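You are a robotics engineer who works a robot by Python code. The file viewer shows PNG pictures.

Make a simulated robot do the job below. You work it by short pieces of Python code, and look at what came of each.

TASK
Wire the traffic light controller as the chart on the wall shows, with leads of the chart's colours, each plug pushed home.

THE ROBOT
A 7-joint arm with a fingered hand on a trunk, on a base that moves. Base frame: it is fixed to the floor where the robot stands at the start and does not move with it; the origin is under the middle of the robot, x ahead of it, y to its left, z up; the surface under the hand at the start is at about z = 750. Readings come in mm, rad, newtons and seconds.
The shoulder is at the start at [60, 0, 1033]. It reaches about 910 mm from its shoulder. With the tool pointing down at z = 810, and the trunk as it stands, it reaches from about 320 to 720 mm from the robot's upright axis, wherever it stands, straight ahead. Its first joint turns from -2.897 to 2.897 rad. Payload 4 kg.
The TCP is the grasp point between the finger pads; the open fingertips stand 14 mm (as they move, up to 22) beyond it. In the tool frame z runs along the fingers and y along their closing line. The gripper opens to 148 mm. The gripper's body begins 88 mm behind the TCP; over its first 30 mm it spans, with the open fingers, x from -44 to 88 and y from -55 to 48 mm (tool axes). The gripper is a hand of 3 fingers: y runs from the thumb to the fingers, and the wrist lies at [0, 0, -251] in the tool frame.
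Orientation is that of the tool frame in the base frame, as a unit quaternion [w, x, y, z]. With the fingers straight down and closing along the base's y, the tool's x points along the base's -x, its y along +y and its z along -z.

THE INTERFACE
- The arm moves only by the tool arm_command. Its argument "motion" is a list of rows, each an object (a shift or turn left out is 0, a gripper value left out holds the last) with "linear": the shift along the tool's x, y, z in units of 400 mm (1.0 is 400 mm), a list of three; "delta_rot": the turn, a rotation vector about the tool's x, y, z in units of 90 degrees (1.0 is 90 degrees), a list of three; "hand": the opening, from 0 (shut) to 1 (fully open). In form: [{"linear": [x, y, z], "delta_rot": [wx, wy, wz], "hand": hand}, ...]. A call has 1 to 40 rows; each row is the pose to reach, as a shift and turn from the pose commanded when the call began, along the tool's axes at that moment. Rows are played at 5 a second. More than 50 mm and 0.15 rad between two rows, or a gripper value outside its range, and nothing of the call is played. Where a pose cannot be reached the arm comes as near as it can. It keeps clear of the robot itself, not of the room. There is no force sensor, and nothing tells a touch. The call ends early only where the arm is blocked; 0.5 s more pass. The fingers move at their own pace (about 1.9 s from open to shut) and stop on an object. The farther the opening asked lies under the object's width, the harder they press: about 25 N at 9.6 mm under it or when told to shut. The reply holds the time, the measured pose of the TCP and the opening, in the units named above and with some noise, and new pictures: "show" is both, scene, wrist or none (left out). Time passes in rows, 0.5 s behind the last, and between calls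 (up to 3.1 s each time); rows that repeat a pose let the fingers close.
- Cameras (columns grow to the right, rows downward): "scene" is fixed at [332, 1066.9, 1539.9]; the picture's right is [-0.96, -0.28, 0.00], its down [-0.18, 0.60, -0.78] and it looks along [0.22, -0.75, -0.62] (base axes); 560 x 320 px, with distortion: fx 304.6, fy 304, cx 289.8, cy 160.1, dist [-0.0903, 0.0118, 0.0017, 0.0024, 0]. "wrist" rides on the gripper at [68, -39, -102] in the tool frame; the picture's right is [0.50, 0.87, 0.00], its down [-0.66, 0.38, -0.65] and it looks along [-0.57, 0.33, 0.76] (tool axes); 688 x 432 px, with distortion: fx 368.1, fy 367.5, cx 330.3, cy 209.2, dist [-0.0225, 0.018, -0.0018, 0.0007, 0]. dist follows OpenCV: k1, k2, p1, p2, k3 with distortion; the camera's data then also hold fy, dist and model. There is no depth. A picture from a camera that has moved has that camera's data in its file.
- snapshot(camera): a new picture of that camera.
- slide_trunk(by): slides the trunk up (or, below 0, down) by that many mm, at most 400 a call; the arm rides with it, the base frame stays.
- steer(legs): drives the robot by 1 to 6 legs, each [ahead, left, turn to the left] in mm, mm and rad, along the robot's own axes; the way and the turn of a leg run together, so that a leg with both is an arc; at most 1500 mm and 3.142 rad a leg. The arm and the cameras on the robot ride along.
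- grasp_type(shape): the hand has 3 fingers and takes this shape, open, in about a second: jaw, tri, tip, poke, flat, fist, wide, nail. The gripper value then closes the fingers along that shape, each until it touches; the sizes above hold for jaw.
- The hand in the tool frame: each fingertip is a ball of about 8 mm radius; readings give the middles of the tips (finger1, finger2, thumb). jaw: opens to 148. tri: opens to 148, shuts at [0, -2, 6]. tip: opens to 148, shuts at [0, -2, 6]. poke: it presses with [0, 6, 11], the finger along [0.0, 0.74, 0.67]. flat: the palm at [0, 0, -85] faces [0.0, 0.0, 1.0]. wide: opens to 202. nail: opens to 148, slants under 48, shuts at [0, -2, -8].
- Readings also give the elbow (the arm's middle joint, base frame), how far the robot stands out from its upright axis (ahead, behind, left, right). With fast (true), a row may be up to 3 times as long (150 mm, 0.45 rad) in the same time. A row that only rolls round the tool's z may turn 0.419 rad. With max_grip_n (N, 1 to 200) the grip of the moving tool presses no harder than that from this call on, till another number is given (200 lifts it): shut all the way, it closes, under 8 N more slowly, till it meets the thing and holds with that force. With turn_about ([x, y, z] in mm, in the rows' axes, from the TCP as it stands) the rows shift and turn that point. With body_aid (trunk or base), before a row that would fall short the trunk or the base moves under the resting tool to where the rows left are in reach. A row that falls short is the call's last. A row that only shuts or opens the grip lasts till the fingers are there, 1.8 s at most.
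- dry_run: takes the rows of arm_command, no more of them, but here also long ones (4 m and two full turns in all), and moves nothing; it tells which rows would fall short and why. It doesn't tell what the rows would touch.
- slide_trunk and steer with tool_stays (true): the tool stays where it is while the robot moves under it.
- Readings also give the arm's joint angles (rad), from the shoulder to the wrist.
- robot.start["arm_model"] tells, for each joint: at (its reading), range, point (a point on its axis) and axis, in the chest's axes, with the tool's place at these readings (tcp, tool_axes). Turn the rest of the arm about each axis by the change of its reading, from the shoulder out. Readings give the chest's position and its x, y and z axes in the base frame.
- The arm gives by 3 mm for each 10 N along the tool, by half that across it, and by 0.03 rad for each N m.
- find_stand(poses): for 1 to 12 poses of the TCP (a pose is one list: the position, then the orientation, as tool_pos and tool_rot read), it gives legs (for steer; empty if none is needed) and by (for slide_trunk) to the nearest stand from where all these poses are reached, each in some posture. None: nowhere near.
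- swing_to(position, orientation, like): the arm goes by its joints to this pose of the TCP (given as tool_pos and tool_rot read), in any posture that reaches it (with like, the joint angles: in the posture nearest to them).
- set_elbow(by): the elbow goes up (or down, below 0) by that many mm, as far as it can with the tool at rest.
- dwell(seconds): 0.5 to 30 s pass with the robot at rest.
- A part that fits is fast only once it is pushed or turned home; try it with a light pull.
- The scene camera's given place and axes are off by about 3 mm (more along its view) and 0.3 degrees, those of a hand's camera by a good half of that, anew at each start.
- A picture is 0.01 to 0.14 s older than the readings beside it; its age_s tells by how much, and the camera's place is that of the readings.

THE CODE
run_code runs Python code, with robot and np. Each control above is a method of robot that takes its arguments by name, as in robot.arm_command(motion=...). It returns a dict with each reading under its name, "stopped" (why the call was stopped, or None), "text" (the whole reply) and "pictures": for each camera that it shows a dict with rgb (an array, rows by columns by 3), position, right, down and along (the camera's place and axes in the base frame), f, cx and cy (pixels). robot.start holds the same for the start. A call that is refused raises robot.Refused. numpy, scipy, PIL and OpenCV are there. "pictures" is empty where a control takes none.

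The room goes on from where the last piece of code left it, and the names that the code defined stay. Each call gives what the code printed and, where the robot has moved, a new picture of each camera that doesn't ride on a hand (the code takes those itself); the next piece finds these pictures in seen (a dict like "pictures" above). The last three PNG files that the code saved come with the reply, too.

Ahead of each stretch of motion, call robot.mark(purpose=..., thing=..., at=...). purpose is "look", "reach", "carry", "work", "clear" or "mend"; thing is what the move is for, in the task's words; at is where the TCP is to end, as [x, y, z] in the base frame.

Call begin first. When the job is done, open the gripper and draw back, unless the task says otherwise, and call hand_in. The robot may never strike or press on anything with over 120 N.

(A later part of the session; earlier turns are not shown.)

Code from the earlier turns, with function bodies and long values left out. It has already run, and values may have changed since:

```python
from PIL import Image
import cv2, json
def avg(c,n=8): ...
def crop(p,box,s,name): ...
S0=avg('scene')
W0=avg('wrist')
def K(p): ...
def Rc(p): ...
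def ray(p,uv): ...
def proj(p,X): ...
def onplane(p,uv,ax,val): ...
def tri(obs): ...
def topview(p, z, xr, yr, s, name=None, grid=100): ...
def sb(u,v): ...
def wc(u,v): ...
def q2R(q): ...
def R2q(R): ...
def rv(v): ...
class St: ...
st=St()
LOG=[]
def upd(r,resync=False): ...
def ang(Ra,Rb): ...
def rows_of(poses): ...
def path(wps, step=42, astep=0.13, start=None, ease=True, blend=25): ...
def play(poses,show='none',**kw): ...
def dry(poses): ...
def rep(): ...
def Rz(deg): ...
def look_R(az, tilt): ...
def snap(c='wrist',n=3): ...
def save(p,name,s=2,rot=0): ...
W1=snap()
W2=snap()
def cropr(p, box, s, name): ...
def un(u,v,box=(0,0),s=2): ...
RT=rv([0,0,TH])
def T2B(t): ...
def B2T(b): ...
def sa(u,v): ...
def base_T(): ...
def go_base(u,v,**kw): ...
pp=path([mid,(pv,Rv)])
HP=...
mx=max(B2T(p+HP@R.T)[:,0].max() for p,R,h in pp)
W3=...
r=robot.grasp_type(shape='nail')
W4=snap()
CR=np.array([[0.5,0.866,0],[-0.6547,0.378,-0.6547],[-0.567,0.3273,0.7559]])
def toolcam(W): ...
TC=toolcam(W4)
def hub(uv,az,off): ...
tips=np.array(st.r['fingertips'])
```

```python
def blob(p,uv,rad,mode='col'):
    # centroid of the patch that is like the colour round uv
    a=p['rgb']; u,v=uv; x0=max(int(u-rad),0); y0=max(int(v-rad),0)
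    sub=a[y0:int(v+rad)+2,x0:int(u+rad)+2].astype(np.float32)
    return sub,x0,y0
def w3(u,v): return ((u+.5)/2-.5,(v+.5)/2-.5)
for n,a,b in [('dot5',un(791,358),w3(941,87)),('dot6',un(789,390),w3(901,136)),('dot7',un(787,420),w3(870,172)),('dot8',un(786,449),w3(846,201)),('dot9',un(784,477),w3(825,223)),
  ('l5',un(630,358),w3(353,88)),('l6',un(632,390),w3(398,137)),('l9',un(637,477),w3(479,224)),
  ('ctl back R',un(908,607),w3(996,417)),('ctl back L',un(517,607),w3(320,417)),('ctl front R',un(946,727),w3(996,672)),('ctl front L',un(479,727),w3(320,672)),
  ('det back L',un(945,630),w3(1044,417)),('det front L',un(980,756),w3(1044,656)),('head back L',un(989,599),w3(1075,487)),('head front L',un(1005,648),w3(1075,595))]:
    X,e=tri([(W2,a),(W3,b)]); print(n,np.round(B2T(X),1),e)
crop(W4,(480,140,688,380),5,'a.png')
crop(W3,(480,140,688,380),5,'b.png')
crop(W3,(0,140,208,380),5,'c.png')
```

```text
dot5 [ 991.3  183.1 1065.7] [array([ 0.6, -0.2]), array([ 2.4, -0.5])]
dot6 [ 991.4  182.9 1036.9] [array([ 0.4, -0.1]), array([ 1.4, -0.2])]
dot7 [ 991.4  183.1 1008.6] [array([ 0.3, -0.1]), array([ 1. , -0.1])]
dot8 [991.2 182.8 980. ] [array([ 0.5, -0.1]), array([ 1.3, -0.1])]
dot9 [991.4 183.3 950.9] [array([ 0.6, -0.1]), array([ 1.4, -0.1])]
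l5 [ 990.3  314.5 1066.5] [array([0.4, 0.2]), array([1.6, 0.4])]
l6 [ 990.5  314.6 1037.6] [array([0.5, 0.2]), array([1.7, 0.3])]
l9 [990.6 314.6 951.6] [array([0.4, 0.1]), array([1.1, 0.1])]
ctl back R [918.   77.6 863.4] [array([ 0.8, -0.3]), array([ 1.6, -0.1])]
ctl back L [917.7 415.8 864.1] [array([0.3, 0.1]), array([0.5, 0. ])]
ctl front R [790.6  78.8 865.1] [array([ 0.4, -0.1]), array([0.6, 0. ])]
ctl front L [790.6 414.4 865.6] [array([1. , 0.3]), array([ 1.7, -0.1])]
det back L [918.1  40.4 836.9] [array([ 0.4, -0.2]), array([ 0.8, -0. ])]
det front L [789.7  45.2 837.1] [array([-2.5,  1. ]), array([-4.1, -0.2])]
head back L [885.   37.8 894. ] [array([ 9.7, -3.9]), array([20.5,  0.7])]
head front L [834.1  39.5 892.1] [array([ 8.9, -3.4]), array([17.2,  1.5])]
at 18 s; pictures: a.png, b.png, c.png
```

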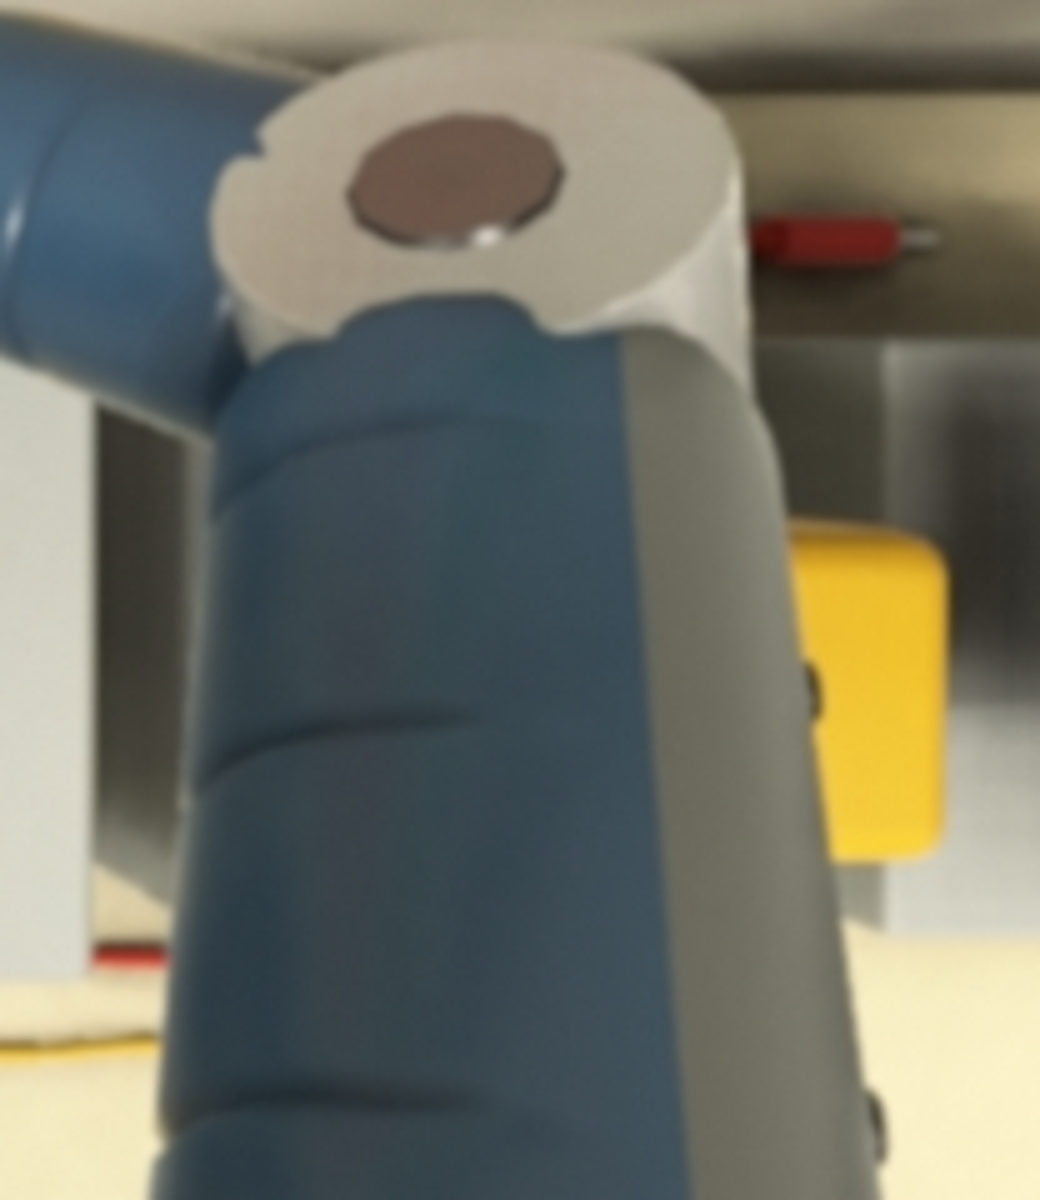

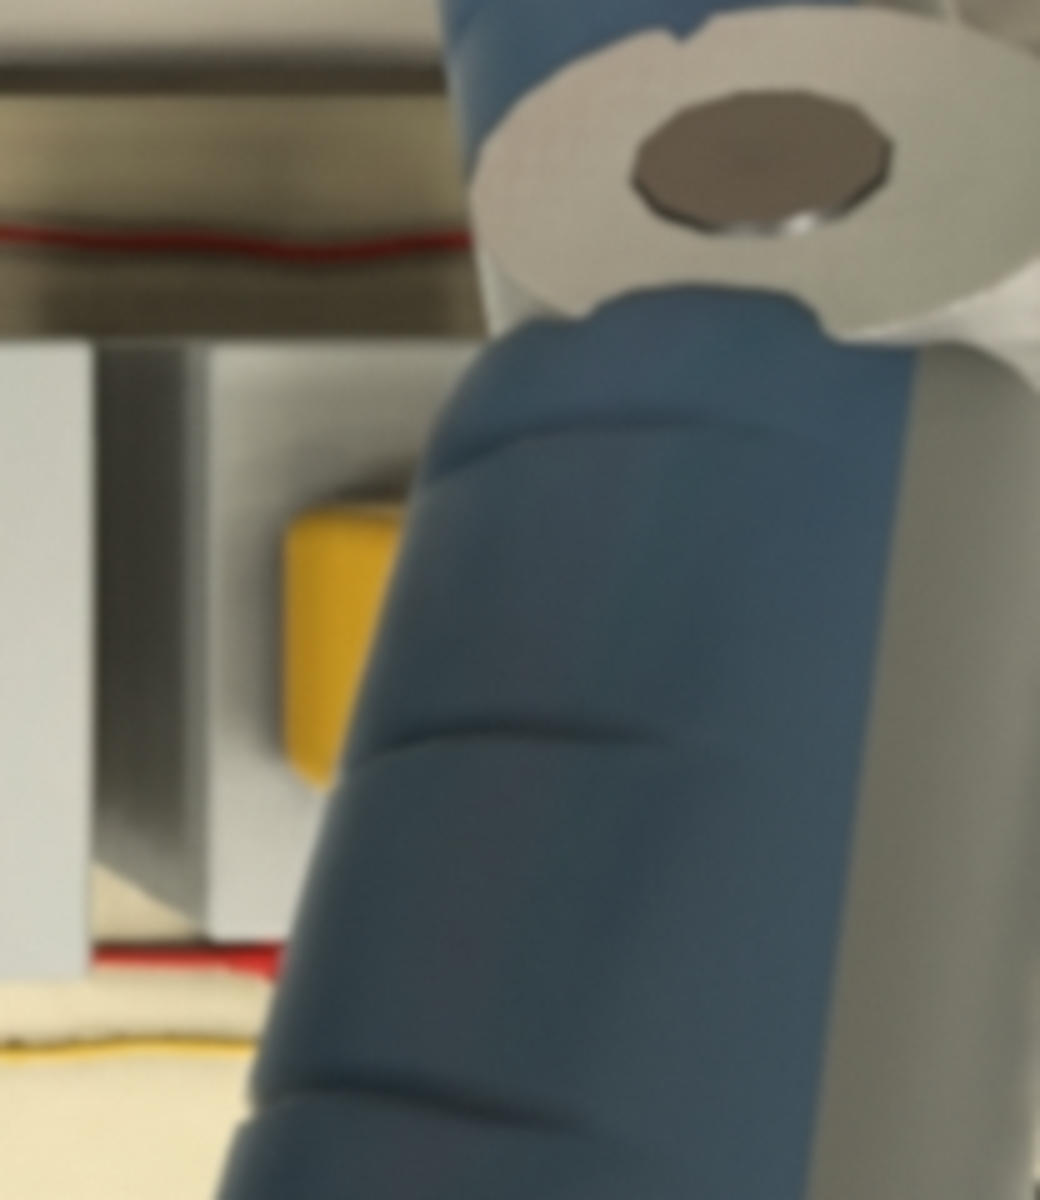

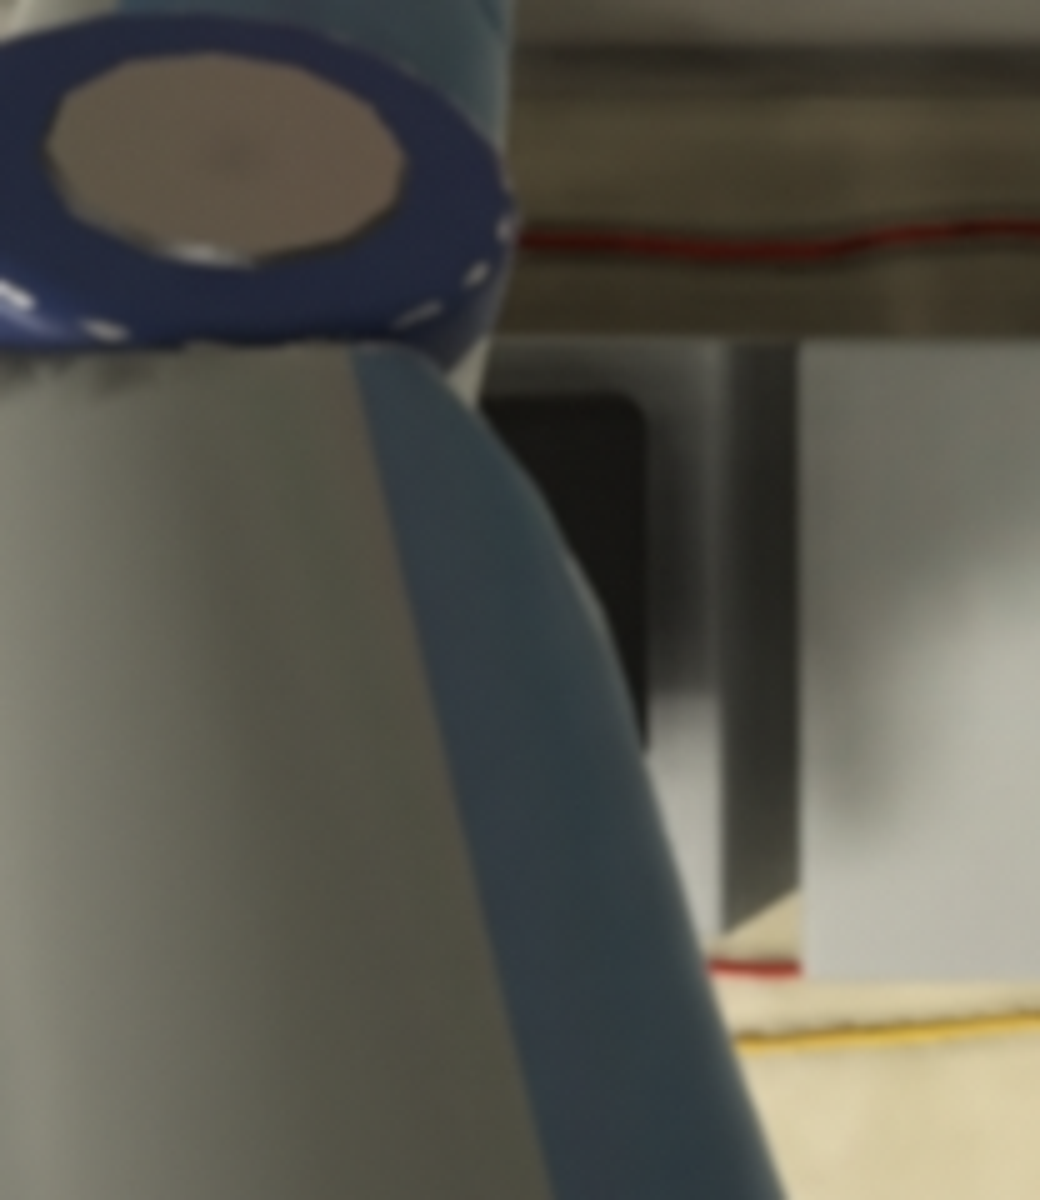

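```python
robot.mark(purpose='look',thing='a hand shape slim enough for the gap behind the controller',at=st.p.tolist())
r=robot.grasp_type(shape='flat'); upd(r); st.hand=1.0; print(r['grip_width'],r['fingertips'])
W5=snap(); save(W5,'a.png',2,0)
S2=avg('scene',4); crop(S2,(170,10,260,100),10,'b.png')
```

```text
142.1 [[12.8, 13.0, 15.2], [-15.5, 8.0, 14.6], [-0.9, 29.9, -8.4]]
at 19 s; pictures: scene, a.png, b.png
```

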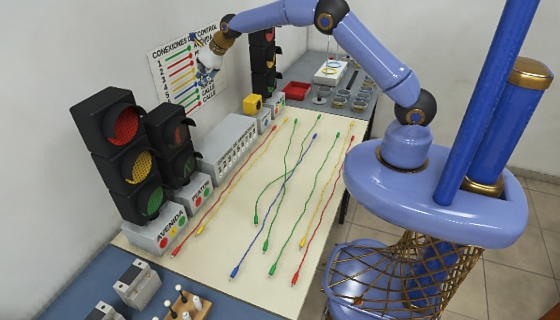

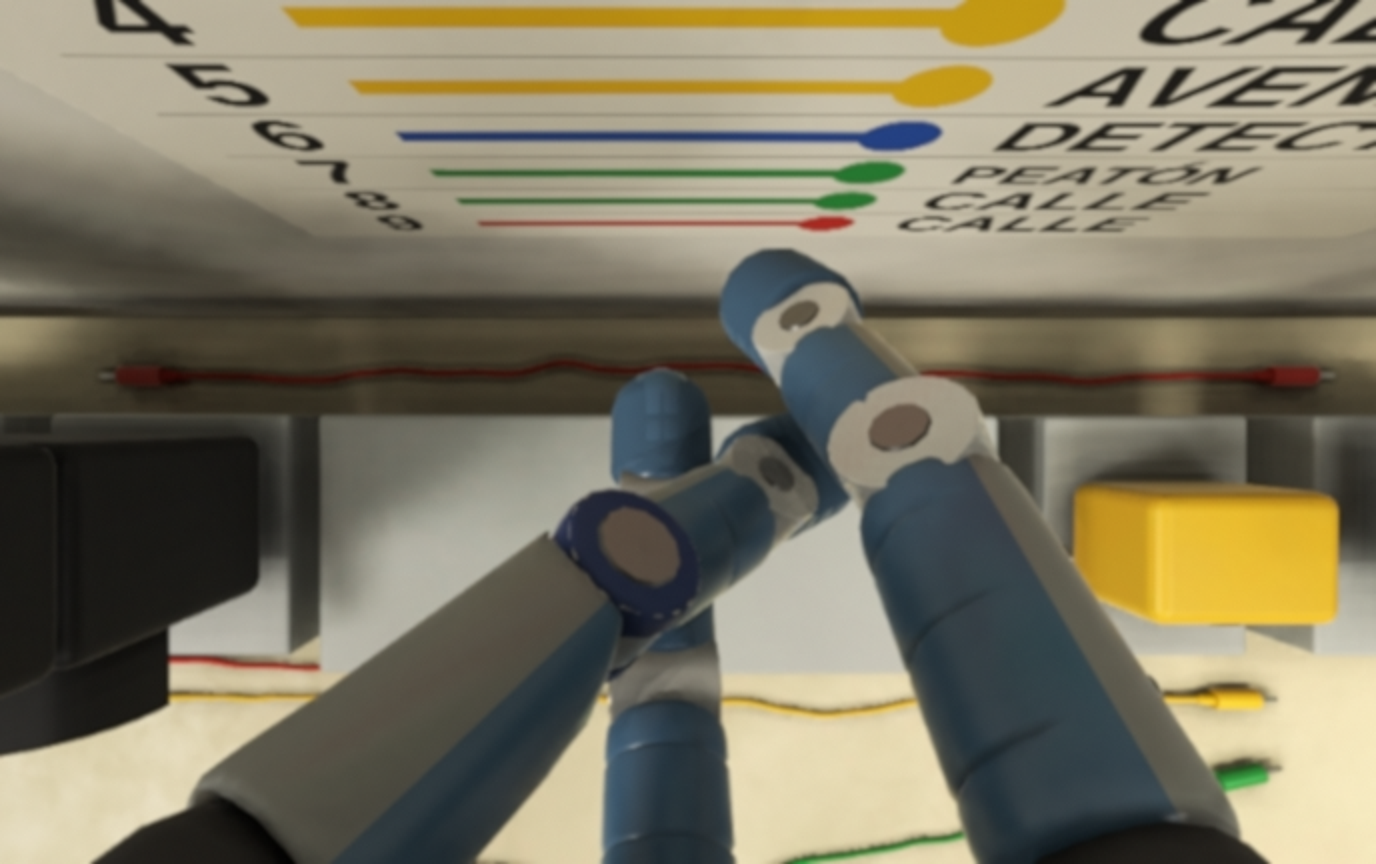

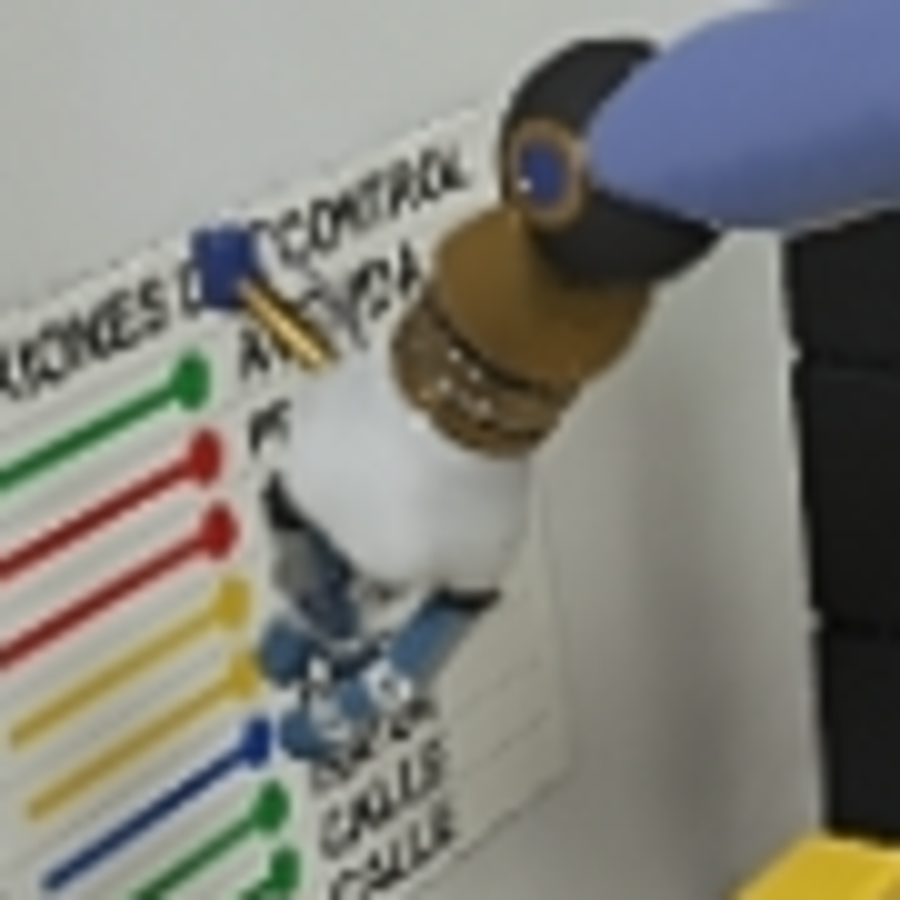

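```python
play([(st.p,st.R,0.75)]); rep()
W6=snap(); save(W6,'a.png',2,0)
```

```text
t 23.7 pos [941.9, 166.6, 1101.4] err [ 1.5  0.1 -0.2] rerr [-0.002  0.002  0.001] w 0.1 tips [[13.0, 12.2, 15.6], [-14.6, 8.2, 15.1], [-0.8, 33.8, -10.7]] q [-0.07, 0.75, -0.201, 1.14, 0.295, 0.56, 1.869] base [149.9, 260.6, -0.089]
at 24 s; pictures: scene, a.png
```

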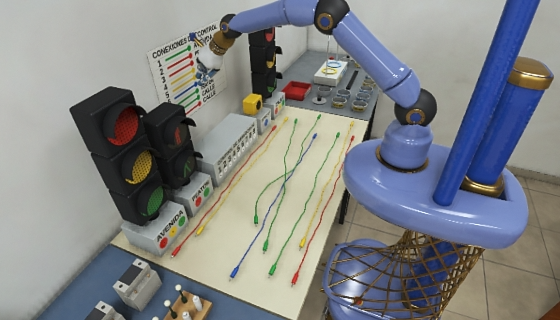

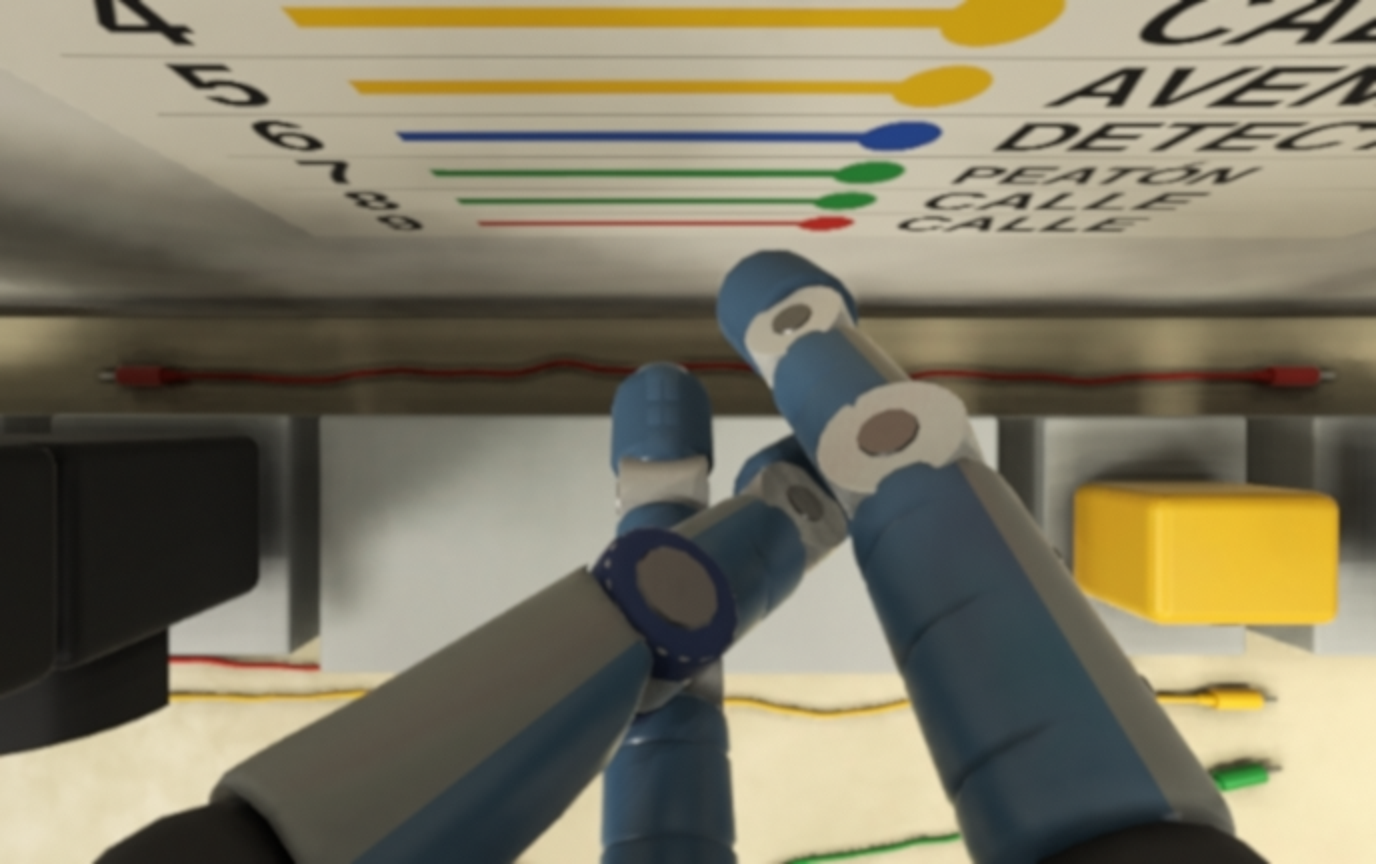

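```python
r=robot.grasp_type(shape='tip'); upd(r); st.hand=1.0; print(r['grip_width'],r['fingertips'])
play([(st.p,st.R,14/148)]); rep()
W7=snap(); save(W7,'a.png',2,0)
S2=avg('scene',4); crop(S2,(170,10,260,100),10,'b.png')
```

```text
147.6 [[68.6, 38.3, 6.9], [-69.0, 39.8, 8.4], [-0.1, -80.4, 6.5]]
t 27.5 pos [941.9, 166.6, 1101.4] err [ 1.5  0.1 -0.2] rerr [-0.002  0.002  0.001] w 14.5 tips [[9.9, 4.7, 4.5], [-10.2, 5.0, 5.4], [0.6, -14.3, 5.1]] q [-0.07, 0.75, -0.201, 1.14, 0.295, 0.56, 1.869] base [149.9, 260.6, -0.089]
at 28 s; pictures: scene, a.png, b.png
```

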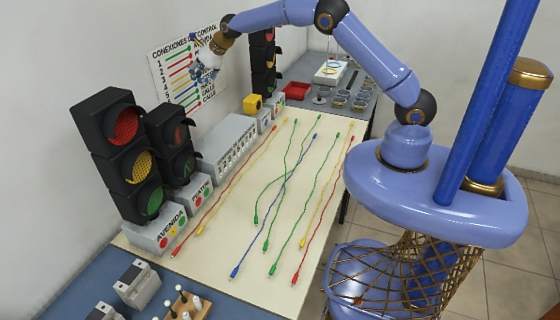

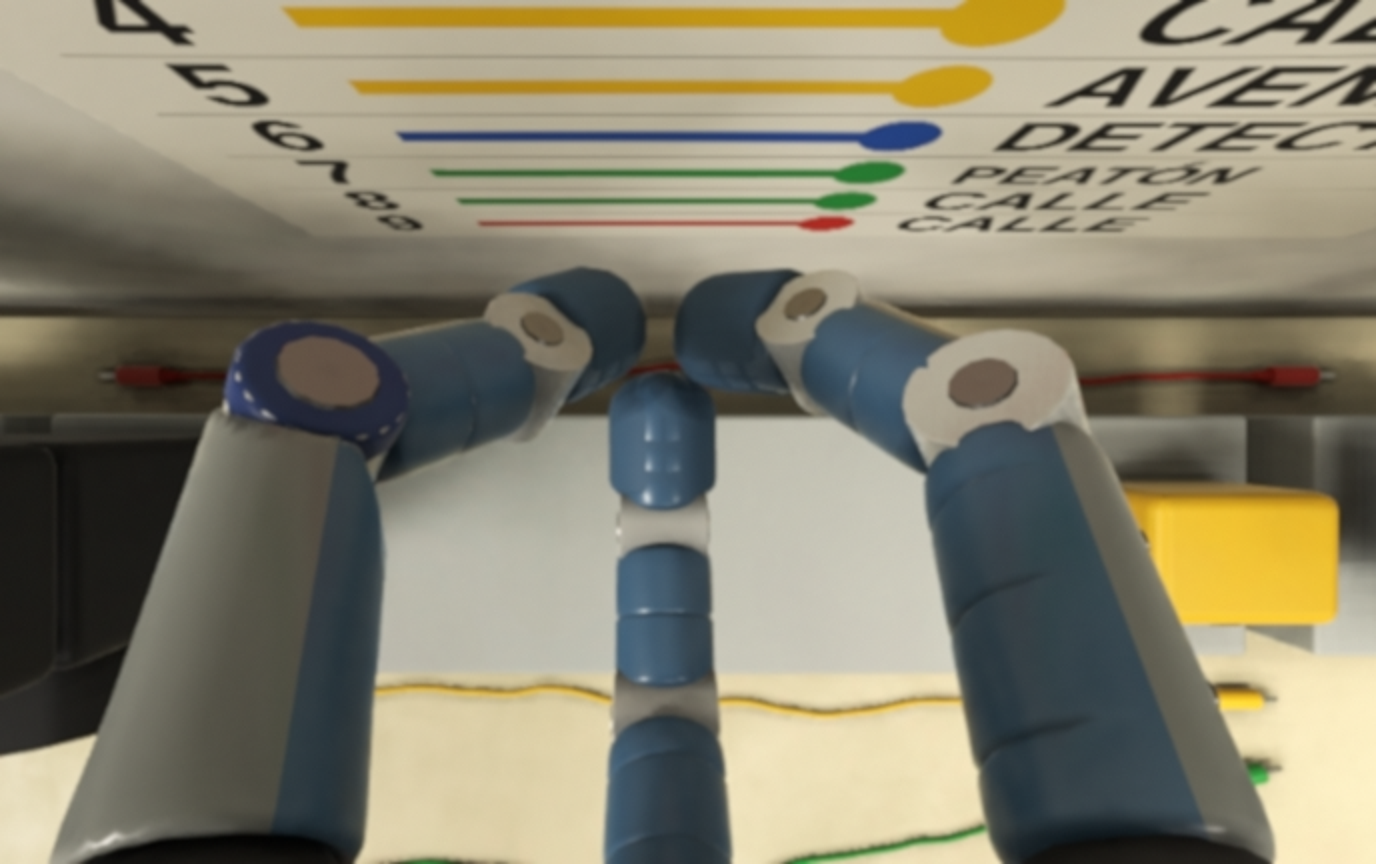

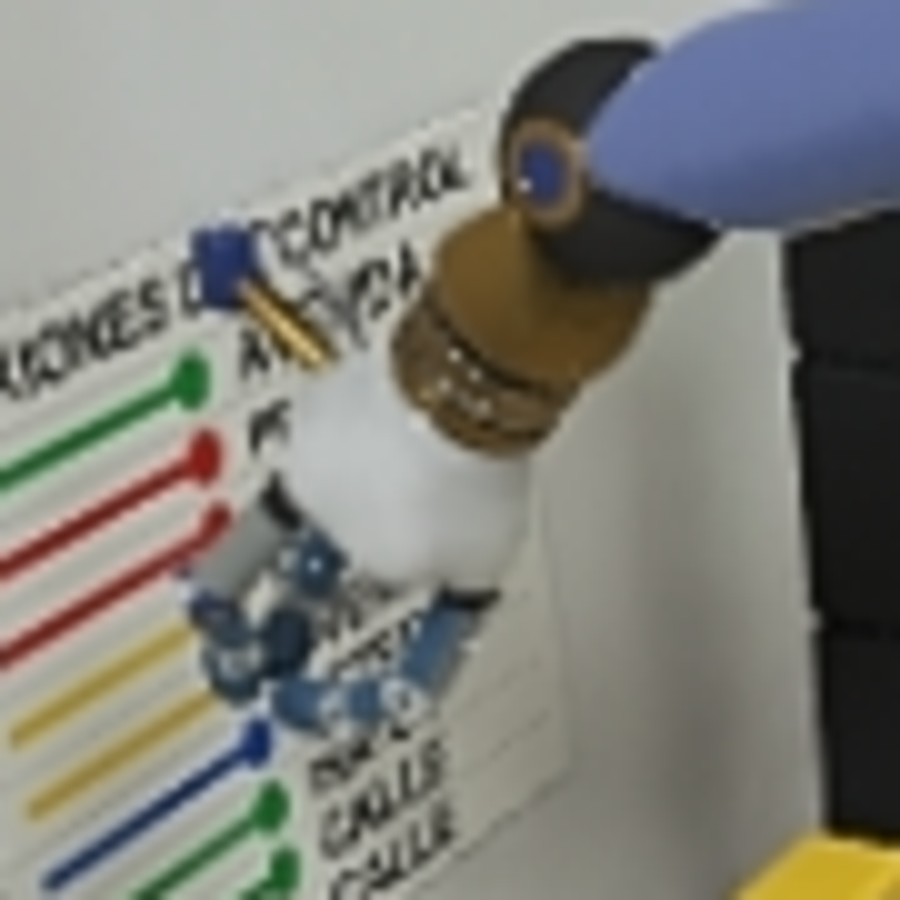

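```python
for off in (9,):
  print('tip f1',hub((982,383),30,off),hub((805,303),30,off),'th',hub((328,372),-90,off+1.5),hub((541,328),-90,off))
  print('flat f1',hub((899,427),30,off),hub((798,314),30,off))
print(proj(TC,np.array(st.r['fingertips']))*2)
def P5(pts,z): return B2T(onplane(W5,[w3(*a) for a in pts],2,z)).round(1)
print('det top',P5([(1044,417),(1246,417),(1244,653),(1314,417),(1314,652),(289,417),(289,653),(50,417),(5,417)],836))
print('head',P5([(1155,497),(1337,497),(1155,623),(1337,623)],893),P5([(1075,487),(1075,565)],838))
print('lead',P5([(100,376),(117,376),(163,376),(185,377),(1245,376),(1270,376),(1319,376),(1336,376)],756))
print(P5([(1000,374),(1050,378),(1100,381),(1150,379),(1200,376)],752))
def s3(u,v): return ((u+.5)/3-.5,(v+.5)/3-.5)
def w0(u,v): return ((u+.5)/2-.5,(v+.5)/2-.5)
for n,a,b in [('head top front L',un(1005,648),w3(1155,623)),('head top back L',un(989,599),w3(1155,497)),('head top back R',un(1091,599),w3(1337,497)),('head top front R',un(1120,648),w3(1337,623)),('det top fr R',un(1137,756),w3(1244,653)),('pe top fr R',un(462,756),w3(289,653))]:
    X,e=tri([(W2,a),(W5,b)]); print(n,np.round(B2T(X),1),e)
crop(W0,(110,220,290,432),6,'a.png')
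crop(S0,(235,5,295,135),8,'b.png')
```

```text
tip f1 [ 44.4 -40.8  84.9] [ 28.7 -12.4 107.5] th [ 45.9 -41.5  83.4] [ 24.6 -15.7 105.3]
flat f1 [ 34.9 -42.5  83.6] [ 27.4 -14.2 106.1]
[[712.71793475 329.20834011]
 [656.55735944 403.7538019 ]
 [590.59802433 320.28582869]]
det top [[ 918.1   40.5  836. ]
 [ 918.   -68.6  836. ]
 [ 790.6  -67.9  836. ]
 [ 918.  -105.   836. ]
 [ 791.2 -105.2  836. ]
 [ 917.5  445.9  836. ]
 [ 790.3  446.2  836. ]
 [ 917.   575.   836. ]
 [ 916.9  599.   836. ]]
head [[881.   18.9 893. ]
 [880.9 -64.6 893. ]
 [822.8  18.7 893. ]
 [822.8 -64.6 893. ]] [[880.6  24.8 838. ]
 [838.7  24.6 838. ]]
lead [[ 943.8  609.3  756. ]
 [ 943.8  598.3  756. ]
 [ 943.9  568.4  756. ]
 [ 943.3  554.1  756. ]
 [ 944.9 -132.   756. ]
 [ 944.8 -148.2  756. ]
 [ 944.8 -179.7  756. ]
 [ 944.8 -190.5  756. ]]
[[ 946.5   25.4  752. ]
 [ 943.9   -7.4  752. ]
 [ 941.9  -40.2  752. ]
 [ 943.2  -73.   752. ]
 [ 945.1 -105.8  752. ]]
head top front L [826.9  30.2 907.3] [array([-0.9,  0.5]), array([-2.1, -0.1])]
head top back L [882.2  25.5 904.2] [array([ 0.5, -0.2]), array([ 1.1, -0. ])]
head top back R [882.1 -56.4 903.8] [array([ 0.7, -0.5]), array([ 2.1, -0. ])]
head top front R [826.5 -53.  906.4] [array([ 0.3, -0.2]), array([0.8, 0.1])]
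det top fr R [790.1 -68.7 834.5] [array([-0.2,  0.1]), array([-0.4, -0. ])]
pe top fr R [791.  437.2 837. ] [array([4.9, 1.9]), array([ 7.8, -0.3])]
at 28 s; pictures: a.png, b.png
```

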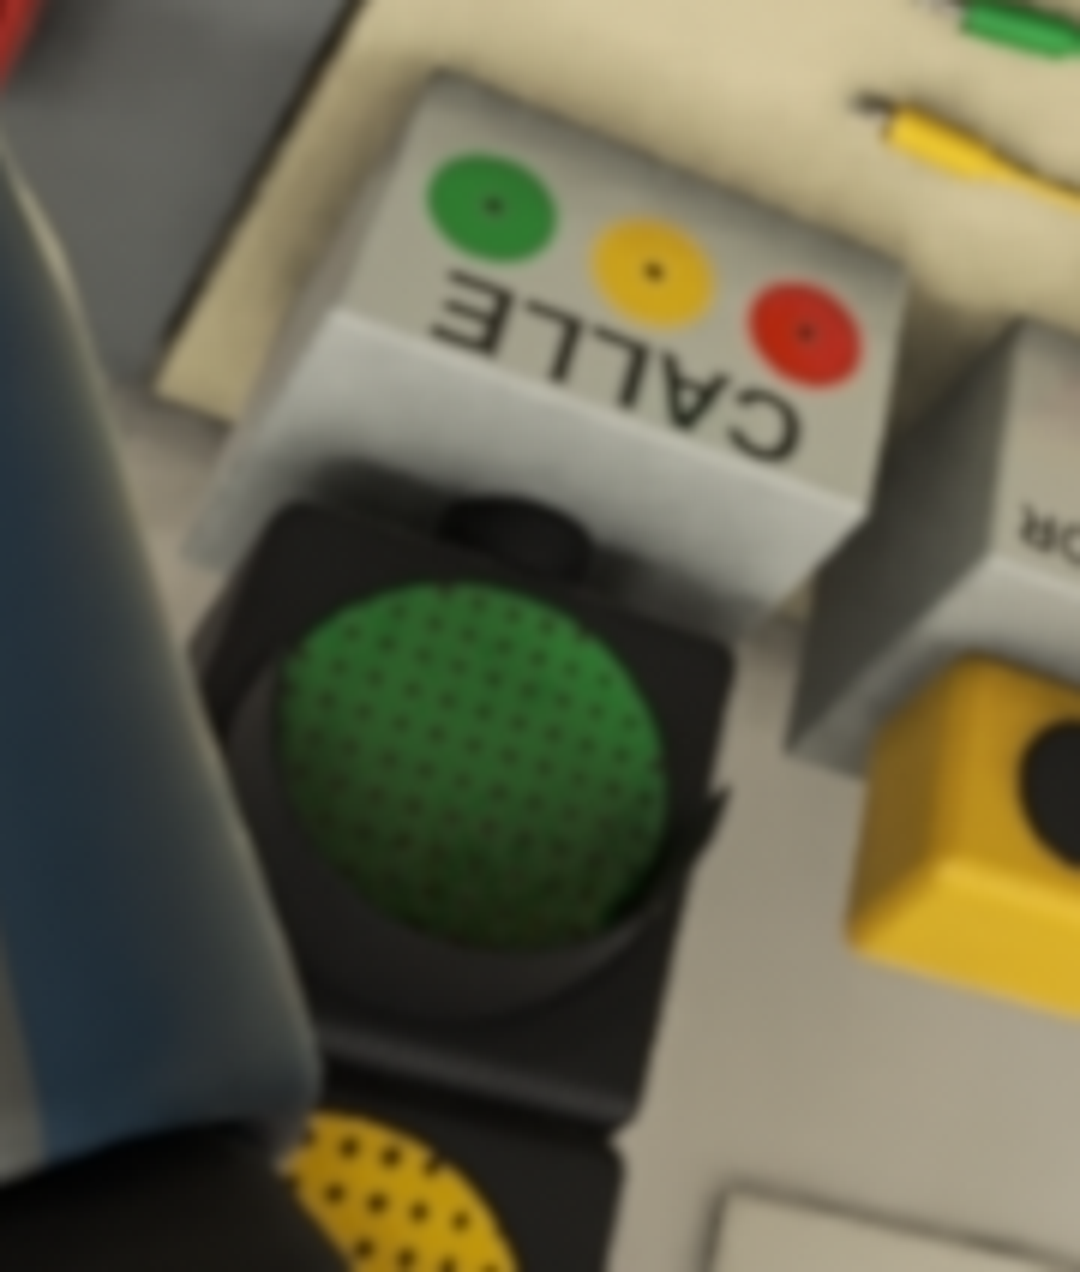

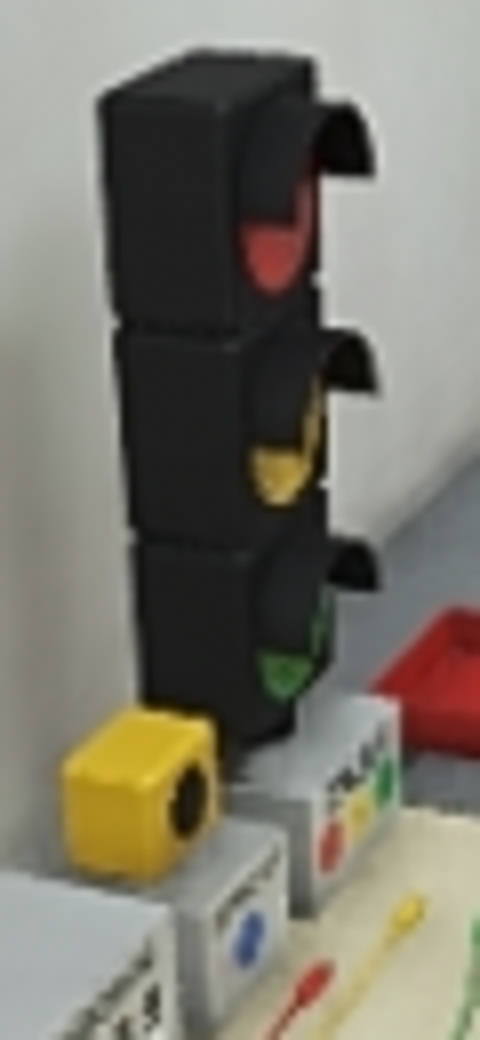

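```python
S3=avg('scene',6)
im=np.array(crop(S3,(290,100,560,320),5,'a.png'))
b=st.r['robot x, y, heading']; Rb=rv([0,0,b[2]]); pb=np.array([b[0],b[1],0])
def drawpts(im,p,X,box,s,col):
    uv=(proj(p,X)+.5-np.array(box[:2]))*s-.5
    for a,c in zip(uv[:-1],uv[1:]): cv2.line(im,tuple(np.round(a).astype(int).tolist()),tuple(np.round(c).astype(int).tolist()),col,1,cv2.LINE_AA)
    return uv
for x in (-100,0,100,200):
    uv=drawpts(im,S3,[pb+Rb@[x,0,z] for z in range(200,1100,100)],(290,100),5,(255,255,0))
    for k,z in enumerate(range(200,1100,100)):
        cv2.circle(im,tuple(uv[k].astype(int).tolist()),3,(255,0,0),-1); cv2.putText(im,f'{x},{z}',tuple(uv[k].astype(int).tolist()),0,0.45,(255,255,255),1)
Image.fromarray(im).save('a.png')
def w0c(u,v): return (110+(u+.5)/6-.5,220+(v+.5)/6-.5)
def s0c(u,v): return (235+(u+.5)/8-.5,5+(v+.5)/8-.5)
for n,a,b_ in [('box top fr L',w0c(862,512),s0c(322,793)),('box top fr R',w0c(337,313),s0c(400,702)),('hous seam L',w0c(620,1140),s0c(252,538)),('visor L',w0c(731,787),s0c(305,648)),('head top fr R',w0c(940,868),s0c(215,715))]:
    X,e=tri([(W0,a),(S0,b_)]); print(n,np.round(B2T(X),1),e)
def onT(p,uv,ax,val):
    d=ray(p,uv)@RT; o=p['position']@RT; t=(val-o[ax])/d[:,ax]; return (o+d*t[:,None])
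print(onT(S0,[s0c(100,98),s0c(225,103),s0c(118,330),s0c(135,545),s0c(145,705),s0c(258,750)],1,-120).round(0))
print(onT(W0,[w0c(738,655),w0c(285,505),w0c(620,1140)],0,815).round(0))
print(onT(W5,[w3(258,437),w3(258,583),w3(55,447),w3(55,668),w3(168,630),w3(168,705)],1,455).round(0))
```

```text
box top fr L [ 787.8 -106.5  841.1] [array([-0.4,  0.6]), array([0.1, 0.2])]
box top fr R [ 793.7 -245.6  836.9] [array([-0.7,  0.9]), array([0.1, 0.3])]
hous seam L [ 832.5 -119.5  988.5] [array([-1.7,  3.2]), array([0.3, 0.9])]
visor L [ 801.4 -122.8  921.6] [array([-2.3,  3.9]), array([0.5, 1.2])]
head top fr R [828.6 -53.  908. ] [array([-1.1,  2. ]), array([0.3, 0.6])]
[[ 913. -120. 1230.]
 [ 838. -120. 1233.]
 [ 912. -120. 1105.]
 [ 911. -120.  977.]
 [ 913. -120.  873.]
 [ 837. -120.  856.]]
[[ 815. -121.  874.]
 [ 815. -237.  875.]
 [ 815. -124.  991.]]
[[907. 455. 850.]
 [831. 455. 850.]
 [907. 455. 978.]
 [830. 455. 978.]
 [827. 455. 920.]
 [795. 455. 920.]]
at 28 s; pictures: a.png
```

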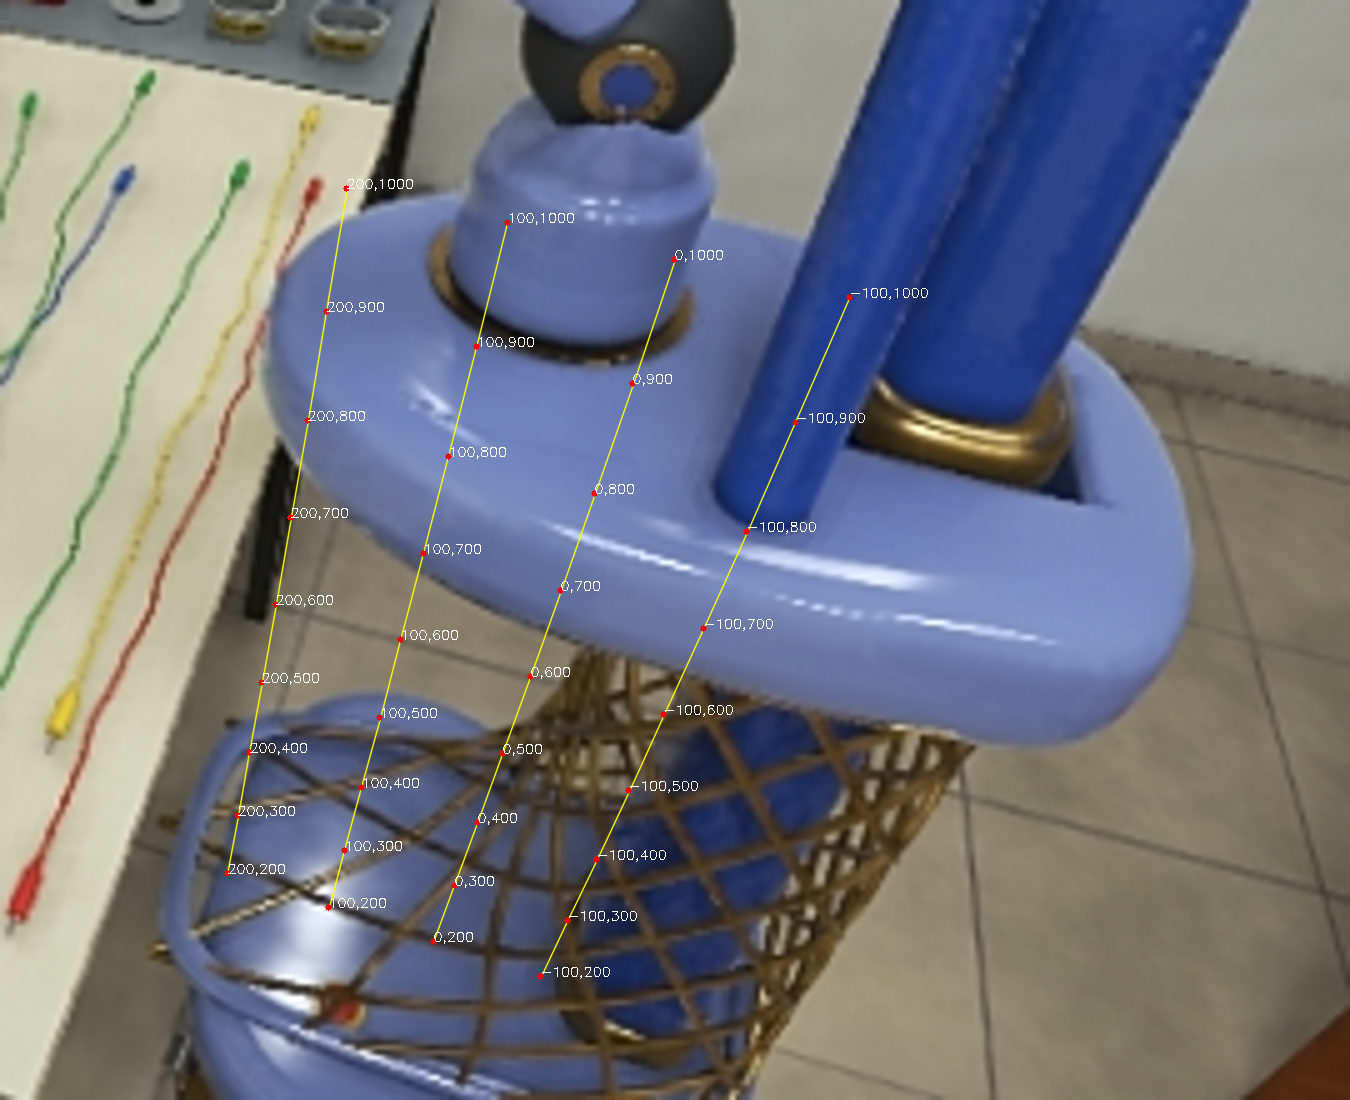

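```python
r=robot.grasp_type(shape='jaw'); upd(r); st.hand=1.0; print(r['grip_width'],r['fingertips'])
play([(st.p,st.R,20/148)]); rep()
W8=snap(); save(W8,'a.png',2,0)
```

```text
137.3 [[70.2, 40.1, 6.9], [-68.9, 40.4, 6.0], [0.0, -80.8, 5.9]]
t 31.5 pos [941.9, 166.6, 1101.4] err [ 1.5  0.1 -0.2] rerr [-0.002  0.002  0.001] w 18.6 tips [[13.7, 7.7, 5.1], [-14.3, 7.8, 6.0], [0.1, -17.2, 6.8]] q [-0.07, 0.75, -0.201, 1.14, 0.295, 0.56, 1.869] base [149.9, 260.6, -0.089]
at 32 s; pictures: scene, a.png
```

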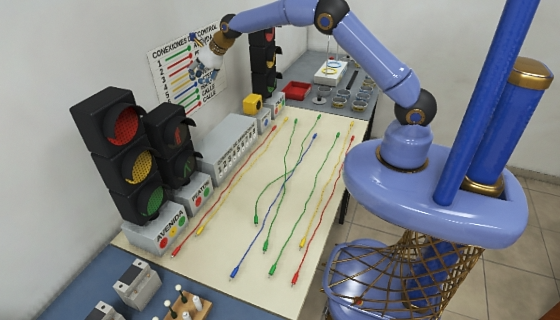

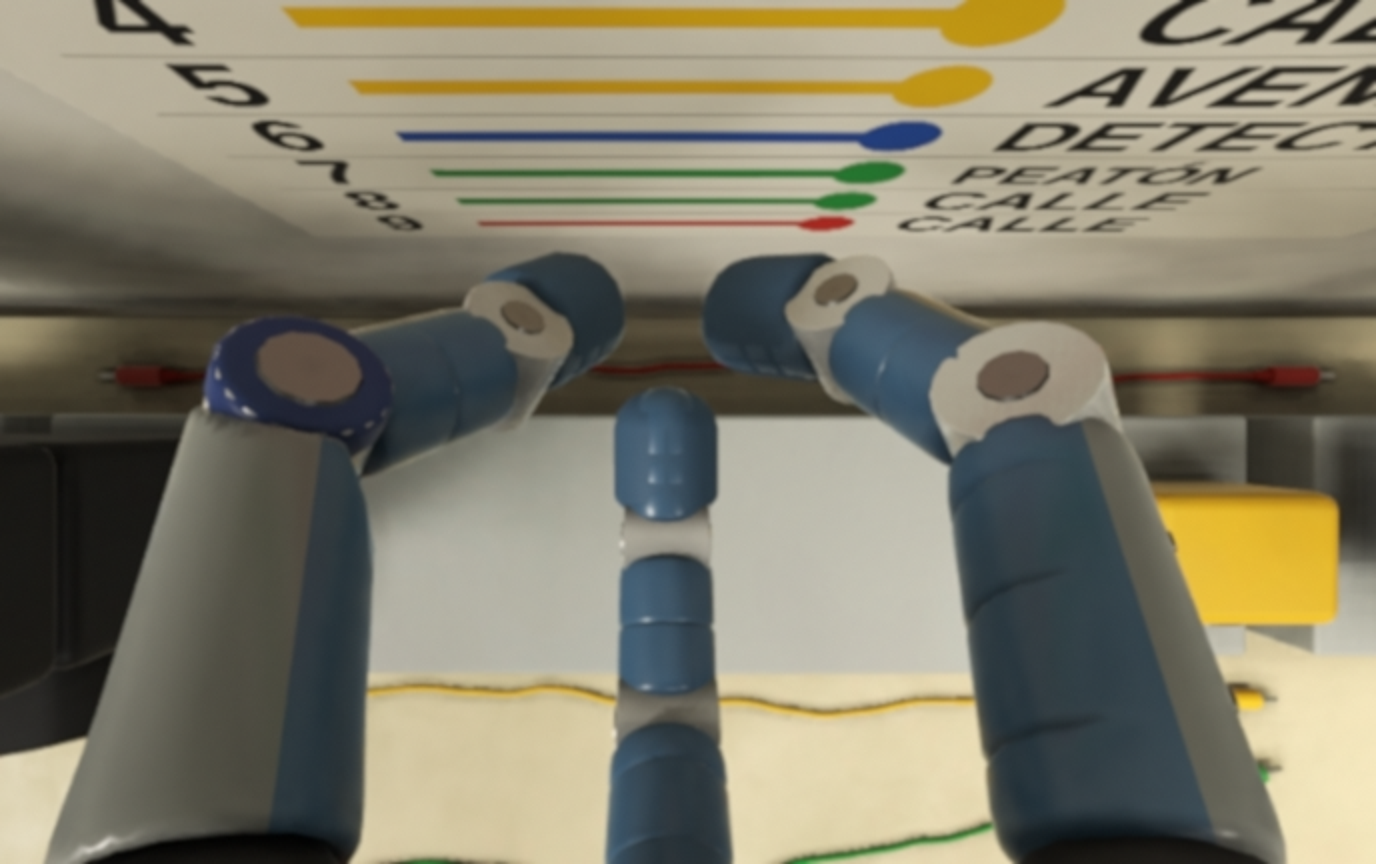

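```python
from scipy.optimize import minimize, least_squares
BOX={'ctl':([789,77.5,750],[918,416,863]),'det':([789,-68.6,750],[918,40.5,836]),'head':([823,-60,836],[883,26,907]),
 'calle':([789,-250,750],[918,-105,837]),'calleH':([830,-237,850],[908,-119,1235]),'calleV':([768,-233,915],[830,-123,1225]),
 'pe':([789,446,750],[918,576,837]),'peH':([830,453,850],[908,570,1108]),'peV':([768,456,915],[830,567,1100]),
 'av':([789,599,750],[918,750,837]),'avH':([830,614,850],[908,735,1235]),'avV':([768,618,915],[830,731,1225]),'wall':([992,-2000,0],[1200,2000,3000])}
def sdbox(P,b):
    lo,hi=np.array(b[0]),np.array(b[1]); q=np.maximum(lo-P,P-hi)
    return np.linalg.norm(np.maximum(q,0),axis=1)+np.minimum(q.max(1),0)
def handpts(rt=17.):
    out=[];nm=[]
    for n,az in (('f1',30),('f2',150),('th',-90)):
        e=np.array([np.cos(np.radians(az)),np.sin(np.radians(az)),0]); k=1.5 if n=='th' else 0
        J=[(35,-88,13),(47+(rt-17)*0.5,-41,11+k),(31+(rt-17)*0.8,-13,9.3),(rt,6,8.5)]
        for a,b in zip(J[:-1],J[1:]):
            for t in np.linspace(0,1,6):
                r_,z_,q=np.array(a)*(1-t)+np.array(b)*t; out.append([*(e*r_+[0,0,z_]),q]); nm.append(n)
    for a in np.arange(0,360,10):
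        e=np.array([np.cos(np.radians(a)),np.sin(np.radians(a)),0])
        for r_,z_ in ((45,-91),(45,-105),(45,-120),(42,-134),(33,-150),(35,-180),(42,-205)): out.append([*(e*r_+[0,0,z_]),3]); nm.append('palm')
    out.append([71,-41,-106,18]); nm.append('cam'); out.append([50,-29,-120,12]); nm.append('cam')
    out.append([0,0,-251,50]); nm.append('wrist')
    return np.array(out),np.array(nm)
def clear(pT,RTl,rt=17.,verbose=False,skip=()):
    H,nm=handpts(rt); P=pT+H[:,:3]@RTl.T; res=[]
    for k,b in BOX.items():
        if k in skip: continue
        d=sdbox(P,b)-H[:,3]
        for n in set(nm): res.append((round(float(d[nm==n].min()),1),k,str(n)))
    res.sort()
    return res[:8] if verbose else res[0][0]
RD=np.array([[0,1,0],[1,0,0],[0,0,-1.]])  # tool x=+v, y=+u, z down (table frame)
def gapR(yaw,tr,tl): return rv([-np.radians(tl),0,0])@rv([0,-np.radians(tr),0])@Rz(yaw)@RD
def gapP(x,cu=944.):
    R=gapR(*x[1:4]); c=np.array([cu+x[4],x[0],758.]); return c-R@[0,0,6],R
best=[]
for v in range(-100,-84,2):
  for yaw in (0,-5,-10,-15):
    for tr in (0,2,4,6):
      for tl in (2,4,6,8):
        x=[v,yaw,tr,tl,1]; p,R=gapP(x); best.append((clear(p,R,15),x))
best.sort(key=lambda t:-t[0])
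for c,x in best[:6]: print(c,x,clear(*gapP(x),15,True))
print(gapR(0,5,5)[:,2])
```

```text
0.8 [-94, -5, 2, 6, 1] [(0.8, 'calleH', 'palm'), (1.3, 'det', 'th'), (2.6, 'wall', 'palm'), (5.5, 'calle', 'th'), (5.5, 'head', 'cam'), (6.0, 'wall', 'wrist'), (6.3, 'det', 'cam'), (8.9, 'calleH', 'wrist')]
0.7 [-100, -10, 2, 8, 1] [(0.7, 'calleH', 'palm'), (1.0, 'det', 'th'), (2.1, 'calle', 'th'), (2.4, 'wall', 'palm'), (3.2, 'det', 'cam'), (6.0, 'wall', 'wrist'), (8.1, 'wall', 'f1'), (8.9, 'det', 'palm')]
0.4 [-98, -5, 2, 8, 1] [(0.4, 'calleH', 'palm'), (2.0, 'calle', 'th'), (2.2, 'det', 'th'), (2.6, 'wall', 'palm'), (3.3, 'det', 'cam'), (5.5, 'head', 'cam'), (6.0, 'wall', 'wrist'), (9.0, 'det', 'palm')]
0.3 [-96, -5, 2, 8, 1] [(0.3, 'det', 'th'), (2.2, 'calleH', 'palm'), (2.6, 'wall', 'palm'), (3.3, 'det', 'cam'), (3.9, 'calle', 'th'), (5.5, 'head', 'cam'), (6.0, 'wall', 'wrist'), (9.0, 'det', 'palm')]
0.2 [-96, -5, 4, 8, 1] [(0.2, 'det', 'th'), (0.9, 'calleH', 'palm'), (1.6, 'head', 'cam'), (1.9, 'det', 'cam'), (3.7, 'calle', 'th'), (6.0, 'wall', 'palm'), (7.9, 'det', 'palm'), (9.3, 'head', 'palm')]
0.1 [-96, -10, 2, 6, 1] [(0.1, 'det', 'th'), (1.1, 'calleH', 'palm'), (2.4, 'wall', 'palm'), (5.6, 'calle', 'th'), (6.0, 'wall', 'wrist'), (6.3, 'det', 'cam'), (7.2, 'calleH', 'wrist'), (8.1, 'wall', 'f1')]
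[ 0.08715574 -0.08682409 -0.99240388]
at 32 s; pictures: none, as the robot has not moved
```

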